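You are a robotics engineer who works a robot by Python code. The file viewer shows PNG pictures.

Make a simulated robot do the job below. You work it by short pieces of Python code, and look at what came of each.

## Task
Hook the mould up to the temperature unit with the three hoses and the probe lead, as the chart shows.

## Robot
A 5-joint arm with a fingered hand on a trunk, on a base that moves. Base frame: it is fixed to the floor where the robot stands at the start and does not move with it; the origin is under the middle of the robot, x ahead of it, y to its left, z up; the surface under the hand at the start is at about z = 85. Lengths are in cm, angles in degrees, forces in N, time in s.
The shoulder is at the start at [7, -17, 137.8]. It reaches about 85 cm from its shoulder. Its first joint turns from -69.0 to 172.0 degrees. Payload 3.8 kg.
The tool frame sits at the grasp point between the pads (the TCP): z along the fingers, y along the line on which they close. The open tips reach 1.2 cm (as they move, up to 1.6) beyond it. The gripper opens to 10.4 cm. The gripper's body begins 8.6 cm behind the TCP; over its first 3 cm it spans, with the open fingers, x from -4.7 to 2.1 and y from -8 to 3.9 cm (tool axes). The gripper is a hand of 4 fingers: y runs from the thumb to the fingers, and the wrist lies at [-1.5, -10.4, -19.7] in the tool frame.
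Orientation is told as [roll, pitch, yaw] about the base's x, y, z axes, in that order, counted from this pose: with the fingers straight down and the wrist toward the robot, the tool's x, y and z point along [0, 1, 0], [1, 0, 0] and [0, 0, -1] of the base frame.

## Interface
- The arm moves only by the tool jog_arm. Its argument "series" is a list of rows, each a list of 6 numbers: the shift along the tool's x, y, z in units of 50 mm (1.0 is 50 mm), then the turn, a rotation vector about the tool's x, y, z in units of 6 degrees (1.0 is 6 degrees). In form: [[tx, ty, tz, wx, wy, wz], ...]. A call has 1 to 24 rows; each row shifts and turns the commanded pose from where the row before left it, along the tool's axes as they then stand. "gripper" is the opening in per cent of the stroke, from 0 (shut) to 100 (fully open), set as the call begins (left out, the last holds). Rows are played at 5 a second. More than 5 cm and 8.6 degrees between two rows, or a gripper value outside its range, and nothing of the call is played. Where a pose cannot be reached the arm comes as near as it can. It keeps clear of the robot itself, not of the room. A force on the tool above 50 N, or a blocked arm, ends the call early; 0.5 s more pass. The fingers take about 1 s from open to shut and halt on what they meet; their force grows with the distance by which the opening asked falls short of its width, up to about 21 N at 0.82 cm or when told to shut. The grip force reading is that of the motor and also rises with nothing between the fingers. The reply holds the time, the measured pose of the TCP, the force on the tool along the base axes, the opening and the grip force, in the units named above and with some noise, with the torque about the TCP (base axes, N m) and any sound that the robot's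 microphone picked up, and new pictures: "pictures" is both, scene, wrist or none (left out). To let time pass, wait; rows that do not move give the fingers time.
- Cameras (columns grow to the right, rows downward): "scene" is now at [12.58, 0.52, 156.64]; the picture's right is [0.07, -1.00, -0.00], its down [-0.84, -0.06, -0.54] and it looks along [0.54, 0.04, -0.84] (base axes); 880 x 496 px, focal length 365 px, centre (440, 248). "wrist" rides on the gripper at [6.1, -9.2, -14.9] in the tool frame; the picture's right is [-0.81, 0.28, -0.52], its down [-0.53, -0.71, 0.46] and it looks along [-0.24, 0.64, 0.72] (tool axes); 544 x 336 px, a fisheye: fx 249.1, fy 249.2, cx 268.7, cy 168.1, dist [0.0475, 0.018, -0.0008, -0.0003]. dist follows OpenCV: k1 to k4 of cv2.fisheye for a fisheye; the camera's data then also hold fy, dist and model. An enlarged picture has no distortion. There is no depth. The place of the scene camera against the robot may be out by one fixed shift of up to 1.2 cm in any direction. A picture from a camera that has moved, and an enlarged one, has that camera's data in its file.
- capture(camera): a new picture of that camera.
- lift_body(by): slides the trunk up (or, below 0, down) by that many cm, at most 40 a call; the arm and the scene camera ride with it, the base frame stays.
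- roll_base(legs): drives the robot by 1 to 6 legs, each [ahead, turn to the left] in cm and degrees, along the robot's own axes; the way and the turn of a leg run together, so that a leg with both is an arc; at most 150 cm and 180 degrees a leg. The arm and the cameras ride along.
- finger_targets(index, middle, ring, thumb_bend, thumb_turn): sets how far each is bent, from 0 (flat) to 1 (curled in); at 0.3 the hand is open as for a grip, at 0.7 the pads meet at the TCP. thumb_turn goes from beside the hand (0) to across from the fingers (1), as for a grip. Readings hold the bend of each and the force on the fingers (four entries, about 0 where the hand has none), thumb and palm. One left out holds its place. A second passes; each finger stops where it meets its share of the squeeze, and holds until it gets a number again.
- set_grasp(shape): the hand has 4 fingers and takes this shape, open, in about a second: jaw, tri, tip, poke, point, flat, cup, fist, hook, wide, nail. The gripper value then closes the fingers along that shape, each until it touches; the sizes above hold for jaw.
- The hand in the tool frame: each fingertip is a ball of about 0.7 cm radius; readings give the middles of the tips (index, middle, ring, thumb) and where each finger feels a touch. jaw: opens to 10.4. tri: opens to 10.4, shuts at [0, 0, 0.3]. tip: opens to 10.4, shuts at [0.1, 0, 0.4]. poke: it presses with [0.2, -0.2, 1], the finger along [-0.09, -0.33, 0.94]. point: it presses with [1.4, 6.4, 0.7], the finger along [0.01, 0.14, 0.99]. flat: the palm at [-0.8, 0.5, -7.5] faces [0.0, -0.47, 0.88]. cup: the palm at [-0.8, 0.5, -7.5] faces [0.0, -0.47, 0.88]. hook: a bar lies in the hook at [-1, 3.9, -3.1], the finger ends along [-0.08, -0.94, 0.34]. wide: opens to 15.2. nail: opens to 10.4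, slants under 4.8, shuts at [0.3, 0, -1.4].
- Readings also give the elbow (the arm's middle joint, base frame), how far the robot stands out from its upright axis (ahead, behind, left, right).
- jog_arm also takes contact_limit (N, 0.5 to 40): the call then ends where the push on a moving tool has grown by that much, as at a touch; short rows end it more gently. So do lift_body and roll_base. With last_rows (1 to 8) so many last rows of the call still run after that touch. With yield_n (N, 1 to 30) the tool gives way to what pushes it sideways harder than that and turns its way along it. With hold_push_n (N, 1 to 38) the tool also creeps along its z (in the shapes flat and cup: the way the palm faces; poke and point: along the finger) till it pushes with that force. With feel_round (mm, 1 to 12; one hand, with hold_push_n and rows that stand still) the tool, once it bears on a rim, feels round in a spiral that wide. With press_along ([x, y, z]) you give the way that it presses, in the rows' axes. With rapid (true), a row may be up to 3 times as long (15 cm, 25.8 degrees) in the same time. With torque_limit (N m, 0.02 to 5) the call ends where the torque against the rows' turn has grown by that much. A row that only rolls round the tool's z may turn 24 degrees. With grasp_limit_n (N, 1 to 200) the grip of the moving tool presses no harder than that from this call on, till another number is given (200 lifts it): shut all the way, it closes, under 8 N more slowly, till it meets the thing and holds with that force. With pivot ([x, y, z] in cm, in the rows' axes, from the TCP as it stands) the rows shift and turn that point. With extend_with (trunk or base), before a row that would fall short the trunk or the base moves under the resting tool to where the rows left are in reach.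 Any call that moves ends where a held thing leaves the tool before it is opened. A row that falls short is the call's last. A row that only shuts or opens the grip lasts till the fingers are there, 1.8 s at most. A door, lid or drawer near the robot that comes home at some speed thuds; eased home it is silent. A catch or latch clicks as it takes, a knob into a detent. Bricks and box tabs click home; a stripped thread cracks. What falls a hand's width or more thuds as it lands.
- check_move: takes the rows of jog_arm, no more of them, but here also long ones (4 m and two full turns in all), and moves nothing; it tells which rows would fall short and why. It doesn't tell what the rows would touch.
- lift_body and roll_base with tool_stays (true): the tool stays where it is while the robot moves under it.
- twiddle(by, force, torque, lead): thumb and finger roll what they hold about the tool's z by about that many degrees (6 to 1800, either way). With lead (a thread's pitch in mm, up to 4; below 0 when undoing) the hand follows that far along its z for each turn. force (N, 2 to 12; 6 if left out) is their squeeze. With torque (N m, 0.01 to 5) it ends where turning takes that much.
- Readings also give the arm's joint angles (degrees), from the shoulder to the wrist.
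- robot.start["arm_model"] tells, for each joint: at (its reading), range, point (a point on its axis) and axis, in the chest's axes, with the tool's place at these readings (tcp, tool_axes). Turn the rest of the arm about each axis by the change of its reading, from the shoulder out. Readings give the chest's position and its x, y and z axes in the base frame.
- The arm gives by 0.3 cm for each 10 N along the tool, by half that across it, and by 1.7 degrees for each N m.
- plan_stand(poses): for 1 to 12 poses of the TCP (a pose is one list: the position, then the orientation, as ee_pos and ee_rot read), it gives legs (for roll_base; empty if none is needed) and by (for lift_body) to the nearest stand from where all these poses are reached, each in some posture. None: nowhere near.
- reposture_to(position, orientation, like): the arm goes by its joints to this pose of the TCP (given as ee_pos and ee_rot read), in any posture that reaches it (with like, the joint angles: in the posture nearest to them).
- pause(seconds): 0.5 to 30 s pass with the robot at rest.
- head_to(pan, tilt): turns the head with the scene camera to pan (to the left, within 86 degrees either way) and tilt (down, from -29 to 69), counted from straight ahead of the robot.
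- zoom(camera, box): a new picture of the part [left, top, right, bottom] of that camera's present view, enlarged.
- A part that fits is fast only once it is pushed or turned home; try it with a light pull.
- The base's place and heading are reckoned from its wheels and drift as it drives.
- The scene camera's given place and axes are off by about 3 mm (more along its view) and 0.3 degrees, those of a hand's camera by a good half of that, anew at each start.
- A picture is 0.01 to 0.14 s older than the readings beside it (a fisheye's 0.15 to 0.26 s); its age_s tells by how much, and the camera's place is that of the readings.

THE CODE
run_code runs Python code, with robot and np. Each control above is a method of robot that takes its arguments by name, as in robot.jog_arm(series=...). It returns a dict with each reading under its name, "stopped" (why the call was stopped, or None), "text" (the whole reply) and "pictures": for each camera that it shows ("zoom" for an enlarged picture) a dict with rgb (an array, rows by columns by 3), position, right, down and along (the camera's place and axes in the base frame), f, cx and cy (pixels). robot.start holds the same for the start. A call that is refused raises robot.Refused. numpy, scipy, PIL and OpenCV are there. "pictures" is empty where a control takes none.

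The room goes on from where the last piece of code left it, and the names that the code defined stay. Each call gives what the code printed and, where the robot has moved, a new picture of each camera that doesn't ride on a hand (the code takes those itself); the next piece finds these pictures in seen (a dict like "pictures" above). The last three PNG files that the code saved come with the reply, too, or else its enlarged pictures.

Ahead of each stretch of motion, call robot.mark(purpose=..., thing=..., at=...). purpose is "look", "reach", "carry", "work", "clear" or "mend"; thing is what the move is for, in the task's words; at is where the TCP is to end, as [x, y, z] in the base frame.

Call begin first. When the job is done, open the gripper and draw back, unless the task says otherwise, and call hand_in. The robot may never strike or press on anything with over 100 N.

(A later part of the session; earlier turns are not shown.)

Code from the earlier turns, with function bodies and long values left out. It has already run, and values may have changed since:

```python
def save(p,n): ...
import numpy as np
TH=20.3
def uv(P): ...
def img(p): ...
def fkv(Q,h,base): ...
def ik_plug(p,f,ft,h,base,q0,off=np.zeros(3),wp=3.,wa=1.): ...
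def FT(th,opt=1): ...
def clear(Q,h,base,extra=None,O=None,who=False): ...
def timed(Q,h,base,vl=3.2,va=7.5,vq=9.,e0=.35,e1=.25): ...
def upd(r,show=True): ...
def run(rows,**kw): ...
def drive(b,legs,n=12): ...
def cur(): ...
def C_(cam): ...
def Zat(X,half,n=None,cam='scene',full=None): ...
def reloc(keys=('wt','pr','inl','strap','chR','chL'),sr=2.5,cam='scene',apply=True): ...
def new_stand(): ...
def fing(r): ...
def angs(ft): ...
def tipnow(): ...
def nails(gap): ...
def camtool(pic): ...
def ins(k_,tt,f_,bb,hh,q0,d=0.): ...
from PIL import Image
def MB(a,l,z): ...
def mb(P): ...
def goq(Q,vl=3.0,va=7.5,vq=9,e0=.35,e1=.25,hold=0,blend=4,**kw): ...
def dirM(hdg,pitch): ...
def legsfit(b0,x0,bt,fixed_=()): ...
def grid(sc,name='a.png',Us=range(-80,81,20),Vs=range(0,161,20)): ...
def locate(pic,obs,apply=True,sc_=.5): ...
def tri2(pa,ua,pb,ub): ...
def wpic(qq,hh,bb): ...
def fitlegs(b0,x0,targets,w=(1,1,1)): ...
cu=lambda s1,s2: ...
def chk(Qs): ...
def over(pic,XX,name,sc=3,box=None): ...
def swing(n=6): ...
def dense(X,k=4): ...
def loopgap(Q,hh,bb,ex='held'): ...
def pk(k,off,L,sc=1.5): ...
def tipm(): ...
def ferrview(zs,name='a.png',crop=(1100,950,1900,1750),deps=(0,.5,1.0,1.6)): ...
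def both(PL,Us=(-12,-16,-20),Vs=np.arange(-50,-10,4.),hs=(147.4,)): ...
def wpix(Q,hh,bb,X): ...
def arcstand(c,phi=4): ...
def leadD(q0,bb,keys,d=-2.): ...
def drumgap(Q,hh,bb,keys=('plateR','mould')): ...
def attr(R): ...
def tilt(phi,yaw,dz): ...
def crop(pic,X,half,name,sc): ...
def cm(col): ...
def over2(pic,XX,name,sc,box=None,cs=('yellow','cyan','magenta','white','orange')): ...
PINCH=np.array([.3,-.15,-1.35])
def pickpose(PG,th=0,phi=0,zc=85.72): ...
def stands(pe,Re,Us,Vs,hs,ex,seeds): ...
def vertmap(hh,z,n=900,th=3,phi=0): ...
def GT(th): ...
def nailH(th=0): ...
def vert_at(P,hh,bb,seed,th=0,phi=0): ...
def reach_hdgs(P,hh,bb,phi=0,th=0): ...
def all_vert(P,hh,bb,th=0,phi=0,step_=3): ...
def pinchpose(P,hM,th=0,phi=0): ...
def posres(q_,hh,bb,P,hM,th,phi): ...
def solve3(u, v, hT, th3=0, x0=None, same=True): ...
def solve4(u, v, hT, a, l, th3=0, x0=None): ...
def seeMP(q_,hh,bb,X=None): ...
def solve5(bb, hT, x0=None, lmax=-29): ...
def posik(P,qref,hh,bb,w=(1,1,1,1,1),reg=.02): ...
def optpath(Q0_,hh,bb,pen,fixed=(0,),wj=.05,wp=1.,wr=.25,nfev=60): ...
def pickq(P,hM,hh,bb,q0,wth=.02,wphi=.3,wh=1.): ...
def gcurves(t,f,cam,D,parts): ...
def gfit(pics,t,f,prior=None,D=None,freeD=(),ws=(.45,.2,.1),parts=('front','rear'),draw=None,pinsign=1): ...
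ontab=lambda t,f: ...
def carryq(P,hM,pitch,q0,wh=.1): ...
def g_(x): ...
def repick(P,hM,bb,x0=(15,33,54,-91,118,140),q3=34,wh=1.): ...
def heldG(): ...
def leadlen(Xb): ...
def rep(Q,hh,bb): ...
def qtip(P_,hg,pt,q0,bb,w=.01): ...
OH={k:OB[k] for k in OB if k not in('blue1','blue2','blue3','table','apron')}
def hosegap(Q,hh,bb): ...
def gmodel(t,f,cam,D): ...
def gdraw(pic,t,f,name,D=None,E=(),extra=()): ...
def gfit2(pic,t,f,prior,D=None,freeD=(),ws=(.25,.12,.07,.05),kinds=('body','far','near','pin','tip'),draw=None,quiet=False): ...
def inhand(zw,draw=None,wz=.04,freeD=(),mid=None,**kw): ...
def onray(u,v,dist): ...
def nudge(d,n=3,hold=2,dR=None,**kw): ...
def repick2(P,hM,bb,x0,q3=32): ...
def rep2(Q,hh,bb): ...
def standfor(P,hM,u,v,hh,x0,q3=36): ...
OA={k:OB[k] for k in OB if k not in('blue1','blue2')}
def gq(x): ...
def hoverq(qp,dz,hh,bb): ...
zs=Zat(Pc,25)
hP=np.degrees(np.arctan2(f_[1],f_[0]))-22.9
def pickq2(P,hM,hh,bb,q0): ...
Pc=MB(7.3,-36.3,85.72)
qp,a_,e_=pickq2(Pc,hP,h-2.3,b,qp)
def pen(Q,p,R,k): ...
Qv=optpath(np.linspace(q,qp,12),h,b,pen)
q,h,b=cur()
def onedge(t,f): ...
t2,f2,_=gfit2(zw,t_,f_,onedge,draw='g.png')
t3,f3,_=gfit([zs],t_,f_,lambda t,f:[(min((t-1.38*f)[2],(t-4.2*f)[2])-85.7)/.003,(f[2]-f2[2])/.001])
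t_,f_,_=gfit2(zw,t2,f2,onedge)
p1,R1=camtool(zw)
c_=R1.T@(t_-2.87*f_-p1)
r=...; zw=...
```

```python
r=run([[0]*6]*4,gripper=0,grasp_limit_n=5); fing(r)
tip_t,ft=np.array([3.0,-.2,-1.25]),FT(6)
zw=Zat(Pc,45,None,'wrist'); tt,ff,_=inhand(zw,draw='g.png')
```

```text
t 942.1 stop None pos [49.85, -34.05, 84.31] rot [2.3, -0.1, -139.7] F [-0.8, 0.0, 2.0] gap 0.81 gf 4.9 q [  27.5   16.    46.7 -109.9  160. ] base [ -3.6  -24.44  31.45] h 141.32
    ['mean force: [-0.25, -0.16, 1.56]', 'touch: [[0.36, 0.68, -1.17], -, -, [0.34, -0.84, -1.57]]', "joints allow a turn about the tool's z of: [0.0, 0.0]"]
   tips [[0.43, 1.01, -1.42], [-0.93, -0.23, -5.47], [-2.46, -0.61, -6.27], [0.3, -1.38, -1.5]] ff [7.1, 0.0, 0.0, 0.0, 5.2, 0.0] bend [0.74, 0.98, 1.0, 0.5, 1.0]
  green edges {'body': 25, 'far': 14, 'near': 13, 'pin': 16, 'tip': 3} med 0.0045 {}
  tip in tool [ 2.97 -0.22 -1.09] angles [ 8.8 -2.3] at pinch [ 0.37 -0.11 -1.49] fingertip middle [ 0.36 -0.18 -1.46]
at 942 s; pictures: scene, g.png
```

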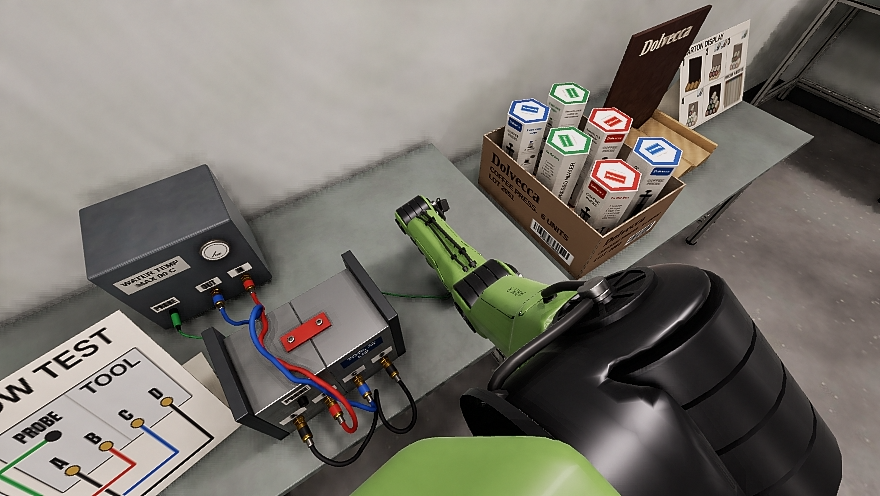

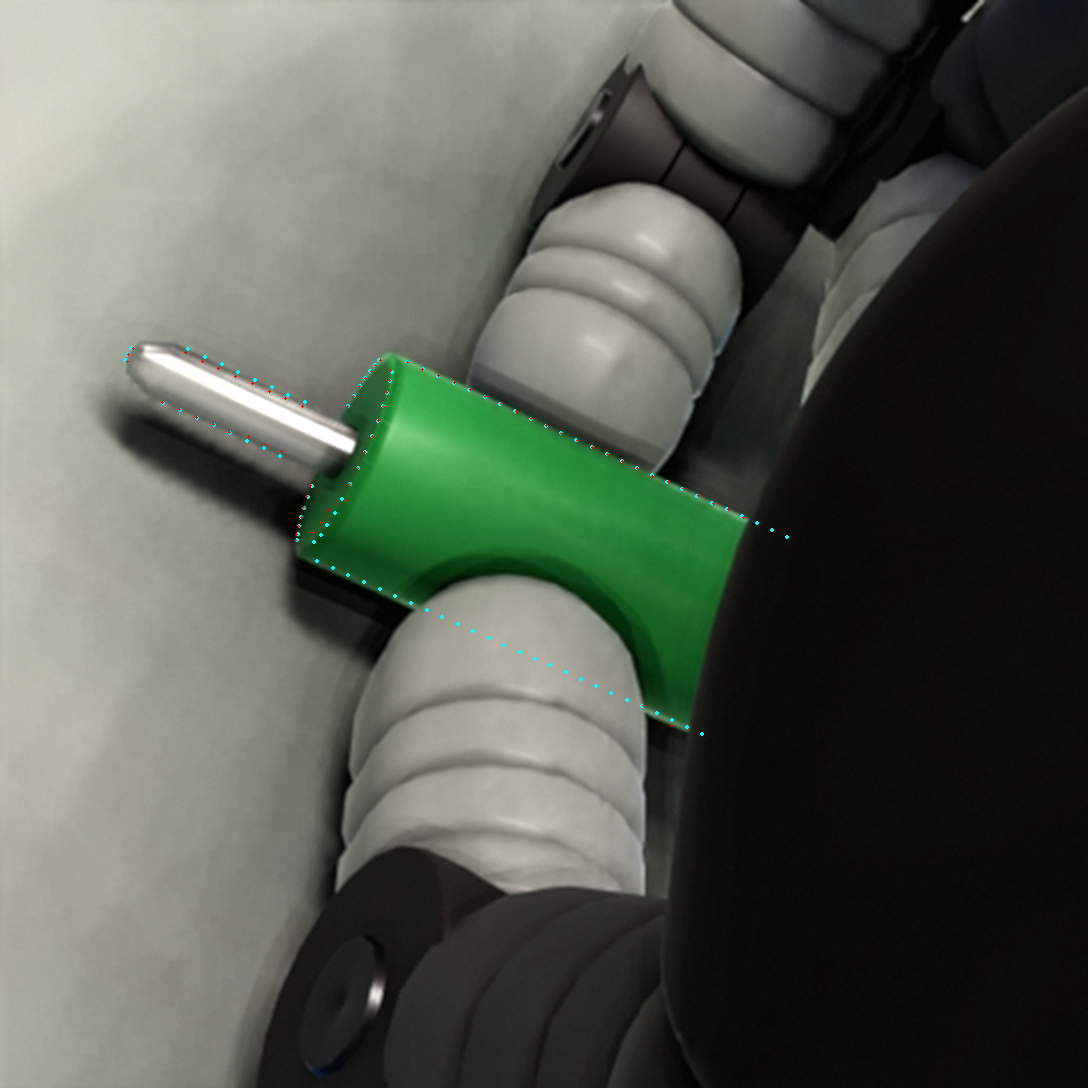

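```python
tip_t,ft=tt,ff; tipn,ftn=tt.copy(),ff.copy(); q,h,b=cur(); hT=148.5
for s_ in (-6,-12,-18,-24,-30):
    for t in (30,34,38,42,46,50):
        bb=drive(b,[[s_,t]],1)[-1]; q1_,ph1,e1=ins('MP',tipn,ftn,bb,hT,[0,10,100,-100,130],-2); q_,ph,e=ins('MP',tipn,ftn,bb,hT,q1_,1.6)
        if e<.02 and q_[3]>-112 and ph<38: print((s_,t),uv(bb).round(1),round(bb[2]-TH),'phi',ph1,ph,q_.round(0),seeMP(q_,hT,bb),[g_[0][0] for g_ in loopgap(q_,hT,bb,heldG())[:2]])
```

```text
(-6, 38) [-16.2 -25.4] 44 phi 39.9 36.1 [-14.   5. 114. -97. 139.] (2.7, array([  2.8,   1.7, 113.2])) [-1.3, -1.0]
(-6, 42) [-16.1 -25.5] 48 phi 37.2 32.9 [-15.   7. 115. -99. 144.] (2.7, array([  2.8,   2.7, 113.3])) [-1.5, -1.2]
(-6, 46) [-16.  -25.7] 52 phi 34.3 29.3 [ -16.   10.  115. -102.  148.] (2.7, array([  2.8,   3.7, 113.3])) [-1.7, -1.3]
(-6, 50) [-15.9 -25.9] 56 phi 30.9 25.3 [ -16.   12.  115. -105.  152.] (2.7, array([  2.8,   4.9, 113.2])) [-1.4, -1.5]
(-12, 34) [-21.8 -27.5] 40 phi 39.6 36.7 [ -2.   4. 103. -97. 134.] (2.7, array([  2.8,   1.6, 113.2])) [-1.2, -1.0]
(-12, 38) [-21.6 -27.8] 44 phi 36.9 33.6 [ -3.   7. 104. -99. 138.] (2.7, array([  2.8,   2.5, 113.3])) [-1.5, -1.2]
(-12, 42) [-21.4 -28.2] 48 phi 33.9 30.3 [  -4.    9.  105. -102.  142.] (2.7, array([  2.8,   3.4, 113.3])) [-1.7, -1.3]
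(-12, 46) [-21.1 -28.5] 52 phi 30.6 26.5 [  -5.   11.  105. -105.  146.] (2.7, array([  2.8,   4.5, 113.2])) [-1.6, -1.5]
(-12, 50) [-20.9 -28.8] 56 phi 26.8 22.3 [  -6.   14.  105. -108.  150.] (2.6, array([  2.8,   5.8, 113. ])) [-1.1, -1.5]
(-18, 30) [-27.5 -29.2] 36 phi 40.1 37.8 [  9.   3.  90. -94. 130.] (2.7, array([  2.8,   1.2, 113.2])) [-1.1, -0.9]
(-18, 34) [-27.2 -29.7] 40 phi 37.5 35.0 [  8.   5.  91. -96. 133.] (2.7, array([  2.8,   2. , 113.2])) [-1.4, -1.1]
(-18, 38) [-26.9 -30.3] 44 phi 34.6 32.0 [  7.   8.  92. -98. 137.] (2.7, array([  2.8,   2.9, 113.3])) [-1.6, -1.3]
(-18, 42) [-26.6 -30.8] 48 phi 31.5 28.6 [   6.   10.   93. -101.  140.] (2.7, array([  2.8,   3.9, 113.2])) [-1.7, -1.3]
(-18, 46) [-26.3 -31.3] 52 phi 28.0 24.9 [   5.   13.   94. -104.  144.] (2.7, array([  2.8,   5. , 113.1])) [-1.4, -1.5]
(-18, 50) [-25.9 -31.8] 56 phi 24.1 20.8 [   4.   15.   93. -107.  147.] (2.6, array([  2.8,   6.2, 113. ])) [-1.0, -1.5]
(-24, 30) [-33.1 -31.2] 36 phi 38.5 36.7 [ 20.   4.  75. -90. 129.] (2.7, array([  2.8,   1.6, 113.2])) [-1.2, -1.0]
(-24, 34) [-32.7 -32. ] 40 phi 35.9 34.0 [ 18.   6.  77. -93. 132.] (2.7, array([  2.8,   2.3, 113.3])) [-1.5, -1.2]
(-24, 38) [-32.3 -32.7] 44 phi 33.1 31.1 [ 17.   9.  78. -95. 135.] (2.7, array([  2.8,   3.2, 113.3])) [-1.6, -1.3]
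(-24, 42) [-31.9 -33.4] 48 phi 30.0 27.9 [ 16.  11.  79. -98. 138.] (2.7, array([  2.8,   4.1, 113.2])) [-1.7, -1.4]
(-24, 46) [-31.4 -34.1] 52 phi 26.5 24.4 [  15.   14.   80. -100.  141.] (2.7, array([  2.8,   5.2, 113.1])) [-1.4, -1.6]
(-24, 50) [-30.9 -34.7] 56 phi 22.7 20.6 [  14.   16.   80. -103.  144.] (2.6, array([  2.8,   6.3, 112.9])) [-1.0, -1.5]
(-30, 30) [-38.6 -33.3] 36 phi 37.4 36.1 [ 32.   5.  55. -83. 128.] (2.7, array([  2.8,   1.7, 113.2])) [-1.3, -1.0]
(-30, 34) [-38.2 -34.3] 40 phi 35.0 33.7 [ 30.   7.  58. -86. 130.] (2.7, array([  2.8,   2.4, 113.3])) [-1.5, -1.2]
(-30, 38) [-37.7 -35.2] 44 phi 32.3 31.1 [ 28.  10.  60. -88. 133.] (2.7, array([  2.8,   3.2, 113.3])) [-1.6, -1.3]
(-30, 42) [-37.1 -36. ] 48 phi 29.4 28.2 [ 27.  12.  62. -91. 136.] (2.7, array([  2.8,   4.1, 113.2])) [-1.7, -1.4]
(-30, 46) [-36.5 -36.9] 52 phi 26.2 25.0 [ 25.  14.  63. -94. 139.] (2.7, array([  2.8,   5. , 113.1])) [-1.4, -1.5]
(-30, 50) [-35.9 -37.7] 56 phi 22.7 21.5 [ 24.  17.  64. -96. 141.] (2.6, array([  2.8,   6. , 113. ])) [-1.1, -1.5]
at 942 s; pictures: none, as the robot has not moved
```

```python
LA=[-6,25]; LB=[-9,20]; bA=drive(b,[LA],1)[-1]; bB=drive(bA,[LB],1)[-1]; print(uv(bB),bB[2]-TH)
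def boot(x,hh,bb): p,R,_=fkv(x,hh,bb); return mb(p+R@(tipn-5.6*ftn))
for P_ in ((32,-33,117),(33,-31,118),(34,-34,115)):
    q1_=qtip(P_,-40,25,np.array([10,40,85,-105,150.]),b); rep(q1_,hT,b); rep(q1_,hT,bA); print([boot(q1_,hT,y).round(0).tolist() for y in drive(b,[LA],4)])
for P_ in ((8,-11,116),(8,-10,118)):
    q2_=qtip(P_,-10,30,np.array([-15,35,125,-105,150.]),bA); rep(q2_,hT,bA); rep(q2_,hT,bB); print([boot(q2_,hT,y).round(0).tolist() for y in drive(bA,[LB],4)])
```

```text
[-23.33 -30.59] 50.52423468824482
[ 29  16  89 -91 136] tip [ 32. -33. 117.] hdgM -42 pitch 25 phi 45 lead 51 {} [26.7, 27.5]
[ 29  16  89 -91 136] tip [ 33.   -3.3 117. ] hdgM -17 pitch 25 phi 45 lead 39 {} [16.9, 14.1]
[[28.0, -30.0, 115.0], [29.0, -23.0, 115.0], [30.0, -16.0, 115.0], [29.0, -9.0, 115.0], [28.0, -2.0, 115.0]]
[ 31  14  89 -91 136] tip [ 33. -31. 118.] hdgM -42 pitch 25 phi 48 lead 50 {} [25.9, 26.7]
[ 31  14  89 -91 136] tip [ 33.1  -1.  118. ] hdgM -17 pitch 25 phi 48 lead 40 {} [16.8, 13.6]
[[29.0, -28.0, 116.0], [30.0, -21.0, 116.0], [30.0, -14.0, 116.0], [30.0, -6.0, 116.0], [28.0, 0.0, 116.0]]
[ 32  16  80 -85 136] tip [ 34. -34. 115.] hdgM -42 pitch 25 phi 46 lead 50 {} [27.0, 27.9]
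[ 32  16  80 -85 136] tip [ 35.2  -3.3 115. ] hdgM -17 pitch 25 phi 46 lead 37 {} [17.4, 14.9]
[[30.0, -31.0, 113.0], [31.0, -23.0, 113.0], [32.0, -16.0, 113.0], [32.0, -9.0, 113.0], [30.0, -2.0, 113.0]]
[  -7   18  136 -109  160] tip [  9.7 -10.8 114.4] hdgM -31 pitch 20 phi 48 lead 44 {} [12.0, 10.8]
[  -7   18  136 -109  160] tip [  2.    1.5 114.4] hdgM -11 pitch 20 phi 48 lead 50 {} [7.7, 6.8]
[[5.0, -8.0, 113.0], [3.0, -5.0, 113.0], [1.0, -2.0, 113.0], [-1.0, 0.0, 113.0], [-3.0, 2.0, 113.0]]
[  -5   17  137 -109  160] tip [ 10.3  -9.6 116. ] hdgM -32 pitch 20 phi 51 lead 44 {} [12.4, 10.6]
[  -5   17  137 -109  160] tip [  2.1   2.7 116. ] hdgM -12 pitch 20 phi 51 lead 51 {} [9.0, 7.1]
[[6.0, -7.0, 114.0], [4.0, -4.0, 114.0], [2.0, -1.0, 114.0], [-0.0, 1.0, 114.0], [-3.0, 4.0, 114.0]]
at 942 s; pictures: none, as the robot has not moved
```

```python
q1_=qtip((32,-33,117),-45,25,np.array([20,30,85,-100,150.]),b); rep(q1_,hT,b)
def pen(Q,p,R,k): return np.r_[2*np.maximum(5-clear(Q,hT,b,heldG(),O=OH),0),np.maximum(Q[:,4]-164,0)]
Qb=optpath(np.linspace(q,q1_,10),hT,b,pen); rep(Qb,hT,b); print(chk(timed(Qb,h,b)[:25]))
robot.mark(purpose='carry',thing='probe lead plug',at=list(fkv(ins('MP',tipn,ftn,bB,hT,[0,10,100,-100,130],-2)[0],hT,bB)[0]))
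r=upd(robot.lift_body(by=float(hT-cur()[1])))
w=C_('wrist'); save(w,'w0.png')
r=goq(Qb,vl=2.4,va=7,grasp_limit_n=10,hold=1); fing(r)
w=C_('wrist'); img(w).resize((1088,672),Image.LANCZOS).save('w.png'); Zat(MB(22,-15,100),75,'s.png');
```

```text
[ 29  16  89 -91 140] tip [ 32. -33. 117.] hdgM -46 pitch 24 phi 48 lead 51 {} [26.5, 27.3]
[  28   16   47 -110  160] tip [  8.1 -39.   92.7] hdgM -76 pitch -6 phi -0 lead 55 {} [26.5, 27.2]
[  27   16   53 -109  158] tip [ 11.4 -38.7  94.5] hdgM -72 pitch -5 phi 6 lead 47 {} [26.5, 27.2]
[  27   16   60 -108  156] tip [ 14.6 -38.2  96.7] hdgM -68 pitch -3 phi 12 lead 46 {} [26.5, 27.2]
[  27   16   66 -107  154] tip [ 17.5 -37.7  99.1] hdgM -64 pitch -1 phi 18 lead 46 {} [26.5, 27.2]
[  26   16   71 -106  151] tip [ 20.2 -37.1 101.8] hdgM -60 pitch 2 phi 24 lead 46 {} [26.5, 27.2]
[  27   16   76 -104  149] tip [ 22.8 -36.4 104.6] hdgM -57 pitch 6 phi 29 lead 46 {} [26.5, 27.2]
[  27   16   80 -101  147] tip [ 25.3 -35.6 107.6] hdgM -54 pitch 10 phi 34 lead 47 {} [26.5, 27.3]
[ 28  16  84 -98 145] tip [ 27.6 -34.8 110.6] hdgM -51 pitch 14 phi 39 lead 48 {} [26.5, 27.3]
[ 28  16  87 -95 143] tip [ 29.9 -33.9 113.8] hdgM -48 pitch 19 phi 44 lead 49 {} [26.5, 27.3]
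[ 29  16  89 -91 140] tip [ 32. -33. 117.] hdgM -46 pitch 24 phi 48 lead 51 {} [26.5, 27.3]
every row is in reach
t 943.6 stop None pos [49.96, -33.97, 91.3] rot [2.2, -0.1, -139.7] F [-0.2, -0.9, 0.2] gap 0.74 gf 5.6 q [  27.8   15.9   45.8 -109.2  159.9] base [ -3.71 -24.49  31.44] h 148.72
    ['touch: [[0.36, 0.51, -1.37], -, -, [0.25, -0.83, -1.52]]']
t 947.6 stop None pos [68.43, -17.93, 115.01] rot [40.2, 42.9, -87.0] F [-0.3, -0.5, -0.6] gap 0.71 gf 10.0 q [ 29.2  15.7  88.9 -90.9 140.5] base [ -3.71 -24.48  31.44] h 148.72
    ['touch: [[0.42, 0.53, -1.39], -, -, [0.33, -0.79, -1.45]]', "joints allow a turn about the tool's z of: [0.0, 0.0]"]
   tips [[0.53, 0.92, -1.5], [-0.88, -0.34, -5.95], [-2.44, -0.43, -6.49], [0.3, -1.38, -1.5]] ff [9.8, 0.0, 0.0, 0.0, 9.6, 0.0] bend [0.75, 1.0, 1.0, 0.5, 1.0]
at 948 s; pictures: scene, w0.png, w.png, s.png
```

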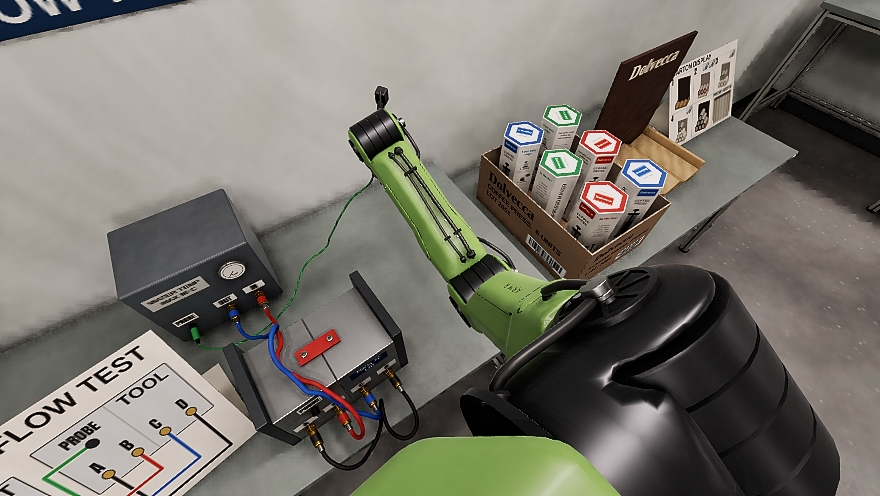

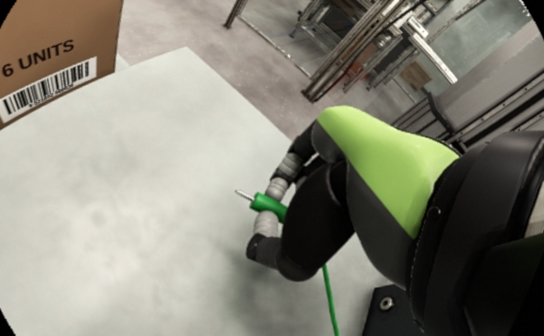

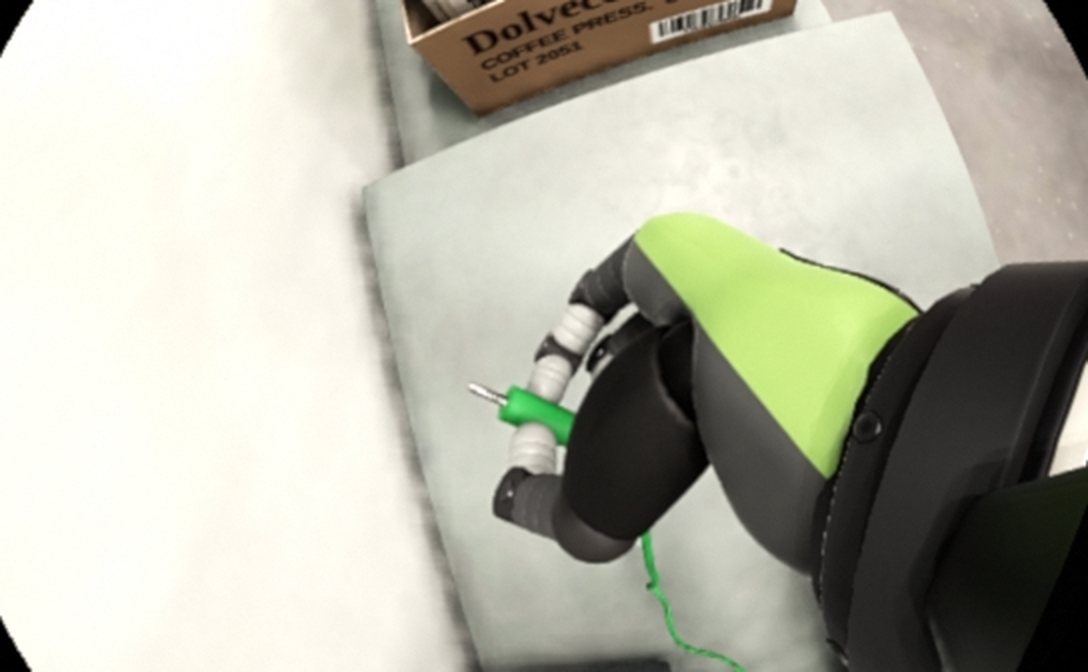

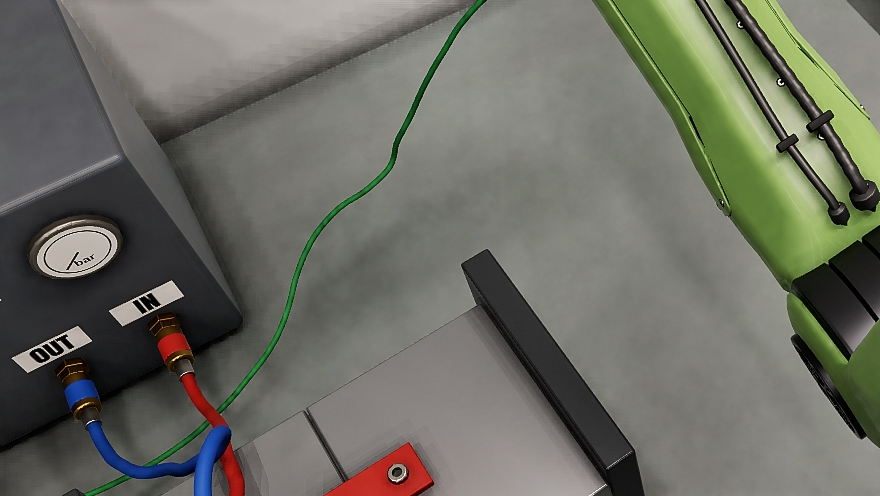

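```python
q,h,b=cur(); print([{k:v[0] for k,v in clear(q,h,y,heldG(),O=OA,who=True).items()} for y in drive(b,[LA],3)])
r=upd(robot.roll_base(legs=[LA])); new_stand(); reloc(sr=4)
q,h,b=cur(); print(uv(b),b[2]-TH); rep(q,h,b)
w=C_('wrist'); img(w).resize((1088,672),Image.LANCZOS).save('w.png'); Zat(MB(22,-6,100),65,'s.png');
```

```text
[{}, {}, {}, {}]
t 950.0 stop None pos [54.5, 8.17, 115.09] rot [40.2, 42.8, -61.8] F [-0.1, 0.5, 0.1] gap 0.66 gf 9.8 q [ 29.2  15.7  89.  -91.  140.5] base [ -8.04 -28.49  56.65] h 148.74
    ['touch: [[0.37, 0.51, -1.52], -, -, [0.31, -0.81, -1.45]]']
   wt 0.97 -0.44 0.12;   pr 0.97 -0.48 0.16;   inl 0.98 -0.44 0.08;   strap 0.62 -0.28 0.0;   chR 0.97 -0.36 0.04;   chL 0.97 -0.48 0.16;
 drift [ 1.01 -0.43 -5.9 ] res 0.02 6
[-16.62 -24.69] 30.45470571427573
[ 29  16  89 -91 140] tip [ 32.8  -3.3 117.3] hdgM -21 pitch 24 phi 48 lead 39 {} [16.6, 13.6]
at 951 s; pictures: scene, w.png, s.png
```

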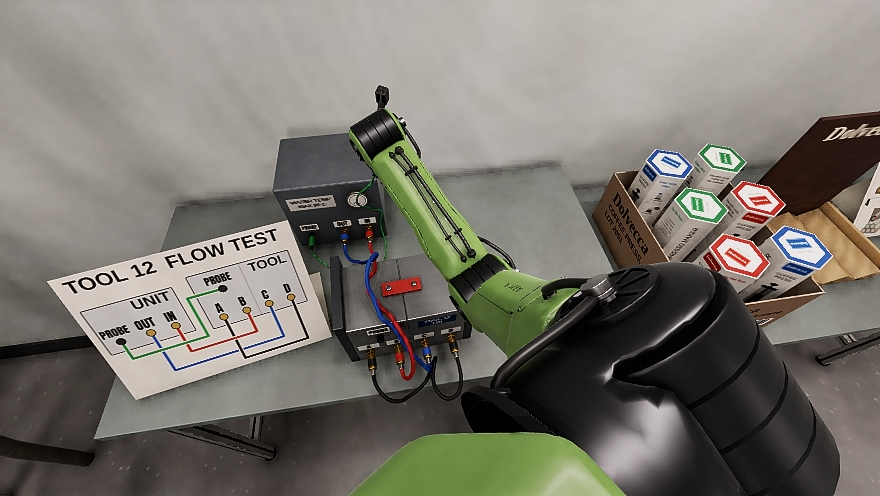

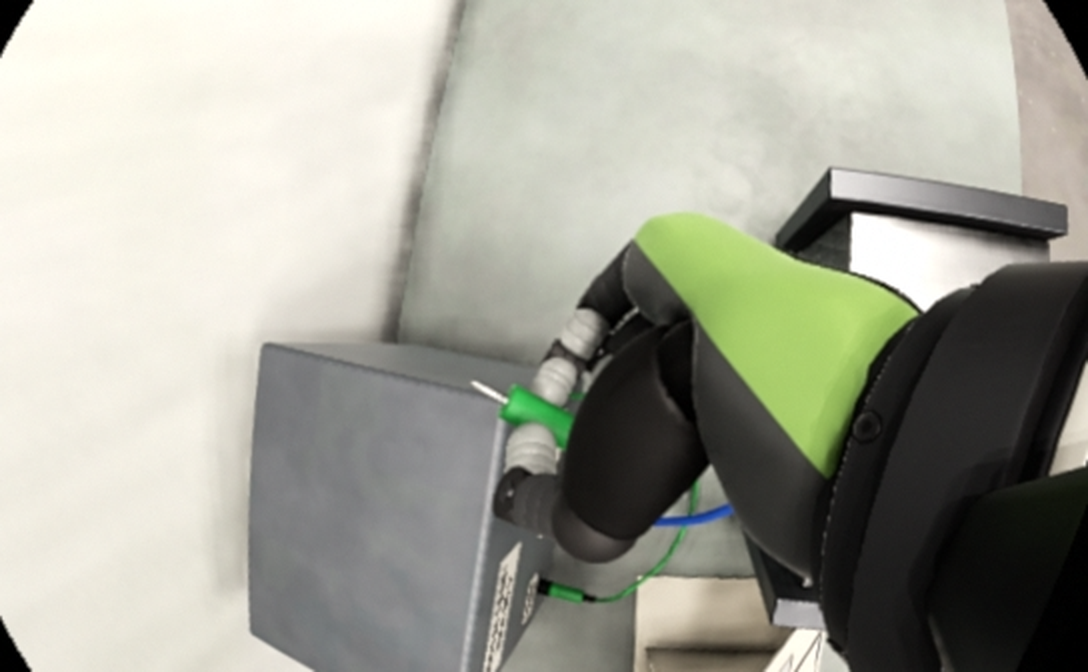

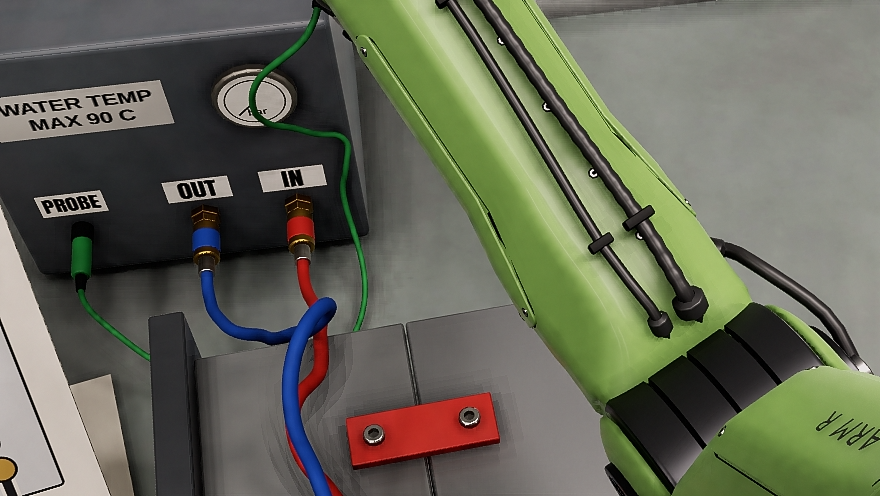

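```python
q,h,b=cur(); hT=h; bA=b.copy(); bB=drive(bA,[LB],1)[-1]
zw=Zat(tipnow()-1.5*fkv(q,h,b)[1]@ft,45,None,'wrist'); tt,ff,_=inhand(zw); tip_t,ft=tt,ff; tipn,ftn=tt.copy(),ff.copy()
qpre,ph,_=ins('MP',tipn,ftn,bB,hT,[0,10,100,-100,140],-2); qin,ph2,_=ins('MP',tipn,ftn,bB,hT,qpre,1.6); print(qpre,ph,qin,ph2)
q2_=qtip((9,-10,114.5),-20,25,np.array([-10,22,130,-105,155.]),bA); rep(q2_,hT,bA); rep(q2_,hT,bB); print([boot(q2_,hT,y).round(0).tolist() for y in drive(bA,[LB],4)])
def pen(Q,p,R,k): return np.r_[2*np.maximum(5-clear(Q,hT,b,heldG(),O=OH),0),np.maximum(Q[:,4]-164,0),2*np.maximum(6-hosegap(Q,hT,b),0)]
Qc=optpath(np.linspace(q,q2_,10),hT,b,pen); rep(Qc,hT,b); print(chk(timed(Qc,h,b)[:25]))
```

```text
green edges {'body': 31, 'far': 0, 'near': 14, 'pin': 15, 'tip': 3} med 0.0050 {}
  tip in tool [ 2.98 -0.17 -1.16] angles [7.6 0.4] at pinch [ 0.39 -0.19 -1.5 ] fingertip middle [ 0.38 -0.25 -1.44]
[ -6.18   8.58 106.12 -99.98 142.72] 31.5 [  -0.48   10.97   99.68 -101.84  141.43] 27.8
[  -6   16  134 -108  160] tip [  9.8  -9.9 113.7] hdgM -34 pitch 16 phi 48 lead 43 {} [10.9, 9.7]
[  -6   16  134 -108  160] tip [  1.8   2.4 113.7] hdgM -14 pitch 16 phi 48 lead 50 {} [7.3, 6.2]
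[[5.0, -7.0, 112.0], [4.0, -4.0, 112.0], [1.0, -1.0, 112.0], [-1.0, 1.0, 112.0], [-3.0, 4.0, 112.0]]
[ 29  16  89 -91 140] tip [ 32.8  -3.4 117.3] hdgM -24 pitch 23 phi 47 lead 39 {} [16.6, 13.6]
[ 25  16  95 -94 143] tip [ 30.3  -4.1 116.8] hdgM -26 pitch 22 phi 48 lead 38 {} [15.0, 12.0]
[ 21  16 101 -96 145] tip [ 27.8  -4.7 116.4] hdgM -27 pitch 22 phi 48 lead 38 {} [13.7, 10.6]
[ 18  16 106 -99 147] tip [ 25.2  -5.4 116. ] hdgM -28 pitch 21 phi 48 lead 38 {} [12.4, 9.3]
[  14   16  111 -101  149] tip [ 22.7  -6.2 115.5] hdgM -29 pitch 21 phi 48 lead 38 {} [11.3, 8.1]
[  10   16  116 -103  152] tip [ 20.1  -6.9 115.2] hdgM -30 pitch 20 phi 48 lead 38 {} [10.7, 7.7]
[   6   16  121 -105  154] tip [ 17.6  -7.6 114.8] hdgM -31 pitch 19 phi 48 lead 39 {} [10.6, 8.0]
[   2   16  125 -106  156] tip [ 15.   -8.4 114.4] hdgM -32 pitch 18 phi 48 lead 40 {} [11.0, 8.3]
[  -2   16  130 -107  158] tip [ 12.4  -9.1 114.1] hdgM -34 pitch 17 phi 48 lead 41 {} [11.2, 8.9]
[  -6   16  134 -108  160] tip [  9.8  -9.9 113.7] hdgM -34 pitch 16 phi 48 lead 43 {} [10.9, 9.7]
every row is in reach
at 951 s; pictures: scene, 1926_zoom.png
```

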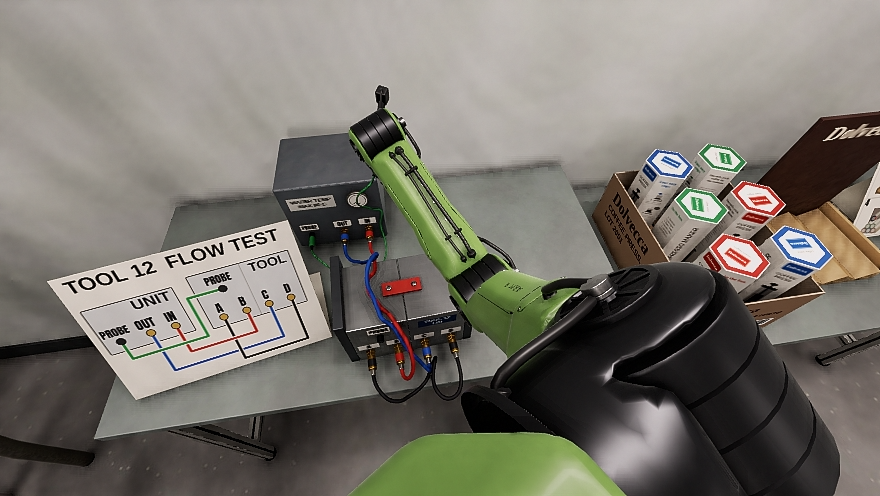

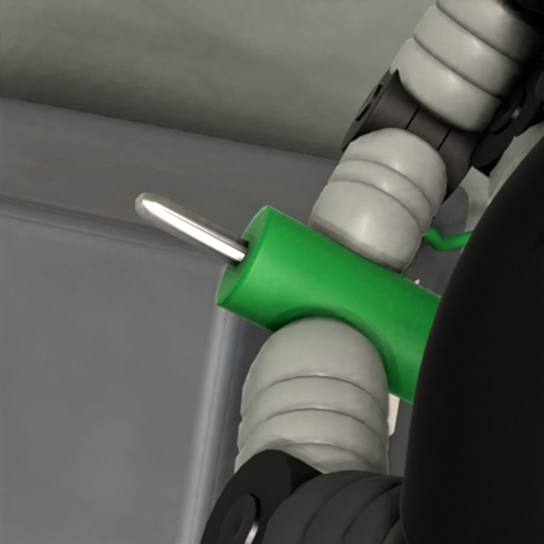

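```python
r=goq(Qc,vl=2.2,va=7,hold=1); fing(r)
w=C_('wrist'); img(w).resize((1088,672),Image.LANCZOS).save('w.png'); Zat(MB(14,-3,102),60,'s.png');
```

```text
t 953.7 stop None pos [37.48, -8.17, 111.76] rot [31.7, 45.4, -77.9] F [-0.5, 0.3, 0.6] gap 0.66 gf 10.0 q [  -5.6   16.   133.8 -108.5  160.1] base [ -8.01 -28.53  56.65] h 148.74
    ['touch: [[0.36, 0.48, -1.37], -, -, [0.29, -0.84, -1.52]]', "joints allow a turn about the tool's z of: [0.0, 0.0]"]
   tips [[0.46, 0.87, -1.39], [-0.88, -0.34, -5.95], [-2.44, -0.43, -6.49], [0.3, -1.38, -1.5]] ff [9.3, 0.1, 0.1, 0.1, 9.2, 0.0] bend [0.75, 1.0, 1.0, 0.5, 1.0]
at 954 s; pictures: scene, w.png, s.png
```

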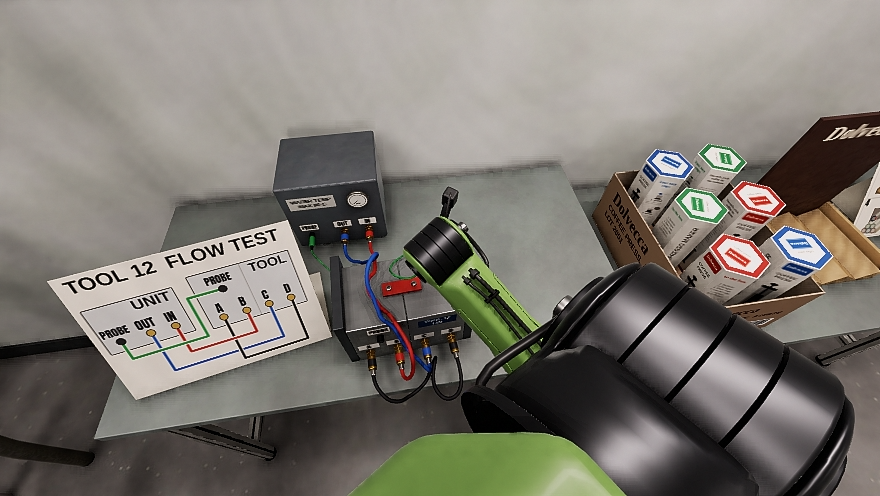

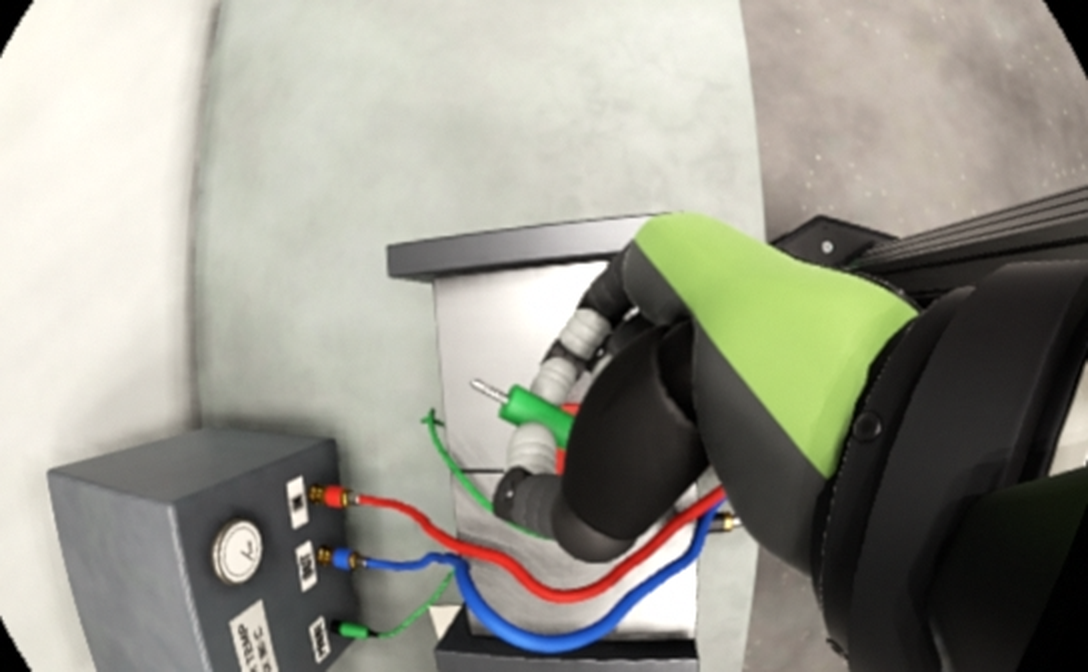

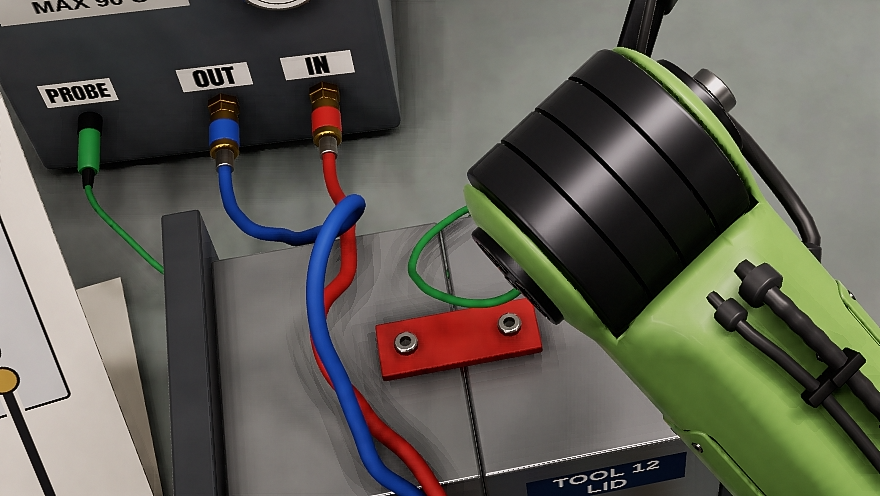

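```python
r=upd(robot.roll_base(legs=[LB],contact_limit=3)); new_stand(); reloc(sr=4)
q,h,b=cur(); print(uv(b),b[2]-TH); rep(q,h,b); fing(r)
w=C_('wrist'); img(w).resize((1088,672),Image.LANCZOS).save('w.png'); Zat(MB(6,0,102),60,'s.png');
```

```text
t 957.2 stop None pos [24.2, -2.32, 111.71] rot [31.7, 45.2, -58.0] F [0.3, 0.5, -0.3] gap 0.67 gf 10.1 q [  -5.6   16.1  133.7 -108.5  160. ] base [-11.57 -36.9   76.63] h 148.67
    ['touch: [[0.23, 0.41, -1.42], -, -, [0.34, -0.78, -1.5]]']
   wt 0.96 -0.44 0.16;   pr 0.97 -0.44 0.16;   inl 0.57 -3.56 0.08;   strap 0.23 -1.72 0.28;   chR 0.97 -0.36 0.08;   chL 0.98 -0.44 0.24;
 drift [ 0.07  0.11 -6.27] res 0.04 4
[-23.55 -30.52] 50.05706788175125
[  -6   16  134 -108  160] tip [  1.8   2.  113.6] hdgM -15 pitch 16 phi 48 lead 50 {} [7.2, 6.1]
   tips [[0.46, 0.87, -1.39], [-0.88, -0.34, -5.95], [-2.44, -0.43, -6.49], [0.3, -1.38, -1.5]] ff [9.8, 0.0, 0.0, 0.1, 9.5, 0.0] bend [0.75, 1.0, 1.0, 0.5, 1.0]
at 957 s; pictures: scene, w.png, s.png
```

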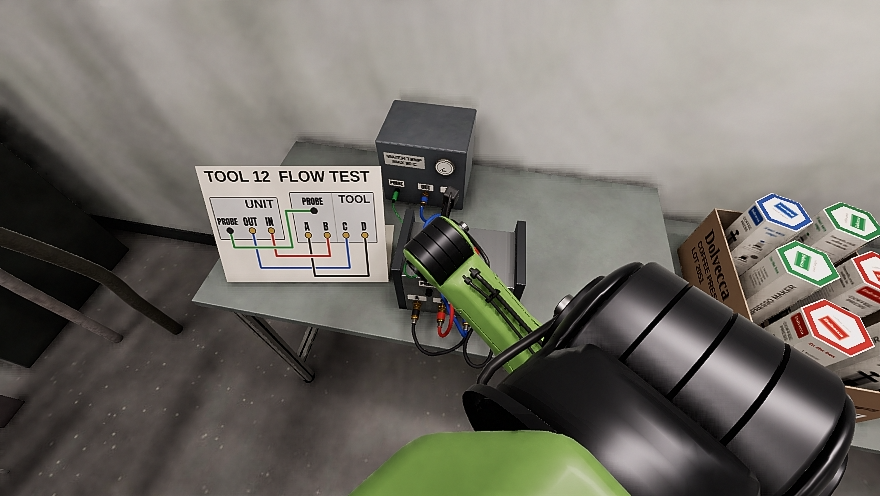

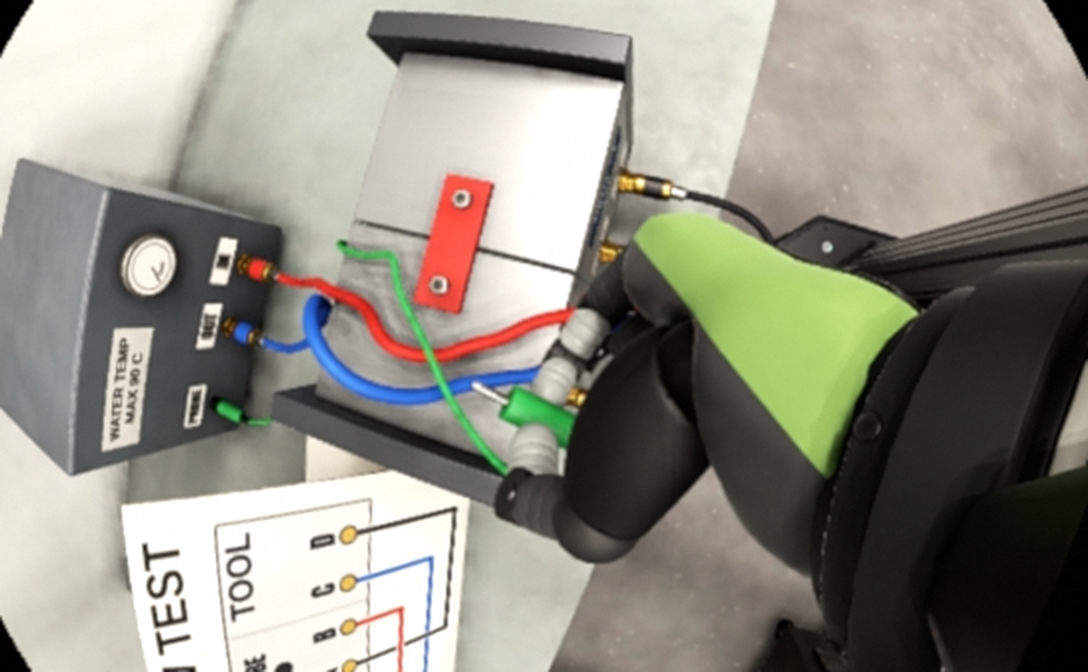

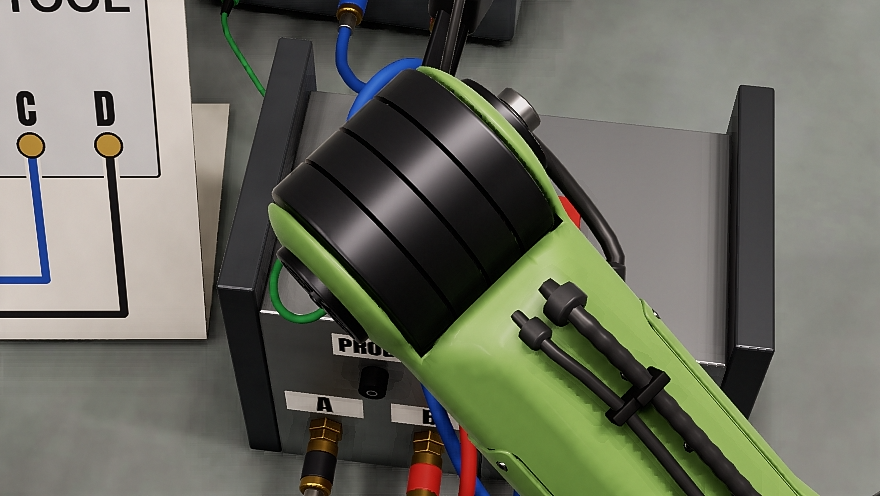

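```python
q,h,b=cur(); hT=h
qpre,ph,_=ins('MP',tipn,ftn,b,hT,[0,10,100,-100,140],-1.6); qin,ph2,_=ins('MP',tipn,ftn,b,hT,qpre,1.6)
qw=ik_plug(MB(-2.2,5.2,98.8),dirM(0,2),ftn,hT,b,qpre,off=tipn); rep([qw,qpre,qin],hT,b)
def pen(Q,p,R,k):
    return np.r_[2*np.maximum(np.interp(np.linspace(0,1,len(Q)),[0,.6,1],[4,3,2.2])-clear(Q,hT,b,heldG(),O=OH),0),2*np.maximum(np.interp(np.linspace(0,1,len(Q)),[0,.6,1],[3,2,1.2])-hosegap(Q,hT,b),0),np.maximum(Q[:,4]-164,0)]
Qd=optpath(np.linspace(q,qw,9),hT,b,pen); rep(Qd,hT,b)
r=goq(Qd,vl=1.5,va=5,contact_limit=2.5); fing(r)
w=C_('wrist'); img(w).resize((1088,672),Image.LANCZOS).save('w.png'); Zat(MB(0,3,99),45,'s.png');
```

```text
[ -6   7 110 -99 143] tip [-2.2  5.2 98.8] hdgM 0 pitch 2 phi 36 lead 52 {'sMP': 2.8} [1.3, 1.9]
[  -5    9  105 -100  142] tip [-1.7  3.  96.4] hdgM 0 pitch -0 phi 31 lead 52 {'sMP': 1.6} [-1.2, -0.3]
[   0   11  100 -102  141] tip [ 1.5  3.  96.4] hdgM 0 pitch 0 phi 28 lead 49 {'mould': -0.1, 'sMP': -0.3} [-1.7, -1.2]
[  -6   16  134 -108  160] tip [  1.8   2.  113.6] hdgM -15 pitch 16 phi 48 lead 50 {} [7.2, 6.1]
[  -6   14  132 -108  158] tip [  1.1   2.5 111.8] hdgM -13 pitch 14 phi 46 lead 50 {} [5.9, 5.0]
[  -7   13  129 -107  156] tip [  0.4   2.9 110. ] hdgM -11 pitch 12 phi 44 lead 50 {} [4.7, 3.6]
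[  -7   12  127 -106  154] tip [ -0.2   3.3 108.2] hdgM -9 pitch 11 phi 43 lead 50 {} [3.6, 2.6]
[  -7   10  124 -105  151] tip [ -0.8   3.7 106.4] hdgM -7 pitch 9 phi 42 lead 51 {} [2.7, 2.2]
[  -7    9  121 -104  149] tip [ -1.2   4.1 104.5] hdgM -6 pitch 7 phi 40 lead 51 {} [2.1, 1.9]
[  -7    8  117 -102  147] tip [ -1.6   4.5 102.6] hdgM -4 pitch 5 phi 39 lead 51 {} [1.9, 1.7]
[  -6    8  114 -101  145] tip [ -1.9   4.9 100.7] hdgM -2 pitch 4 phi 38 lead 52 {} [2.0, 1.7]
[ -6   7 110 -99 143] tip [-2.2  5.2 98.8] hdgM 0 pitch 2 phi 36 lead 52 {'sMP': 2.8} [1.3, 1.9]
t 963.9 stop None pos [19.07, -2.41, 97.45] rot [10.4, 36.4, -58.9] F [0.4, 0.2, -0.6] gap 0.67 gf 9.7 q [ -5.5   6.8 109.8 -99.4 142.7] base [-11.62 -36.86  76.55] h 148.82
    ['touch: [[0.33, 0.51, -1.45], -, -, [0.32, -0.76, -1.46]]', "joints allow a turn about the tool's z of: [0.0, 0.0]"]
   tips [[0.46, 0.87, -1.39], [-0.88, -0.34, -5.95], [-2.44, -0.43, -6.49], [0.3, -1.38, -1.5]] ff [9.7, 0.0, 0.0, 0.0, 9.5, 0.0] bend [0.75, 1.0, 1.0, 0.5, 1.0]
at 964 s; pictures: scene, w.png, s.png
```

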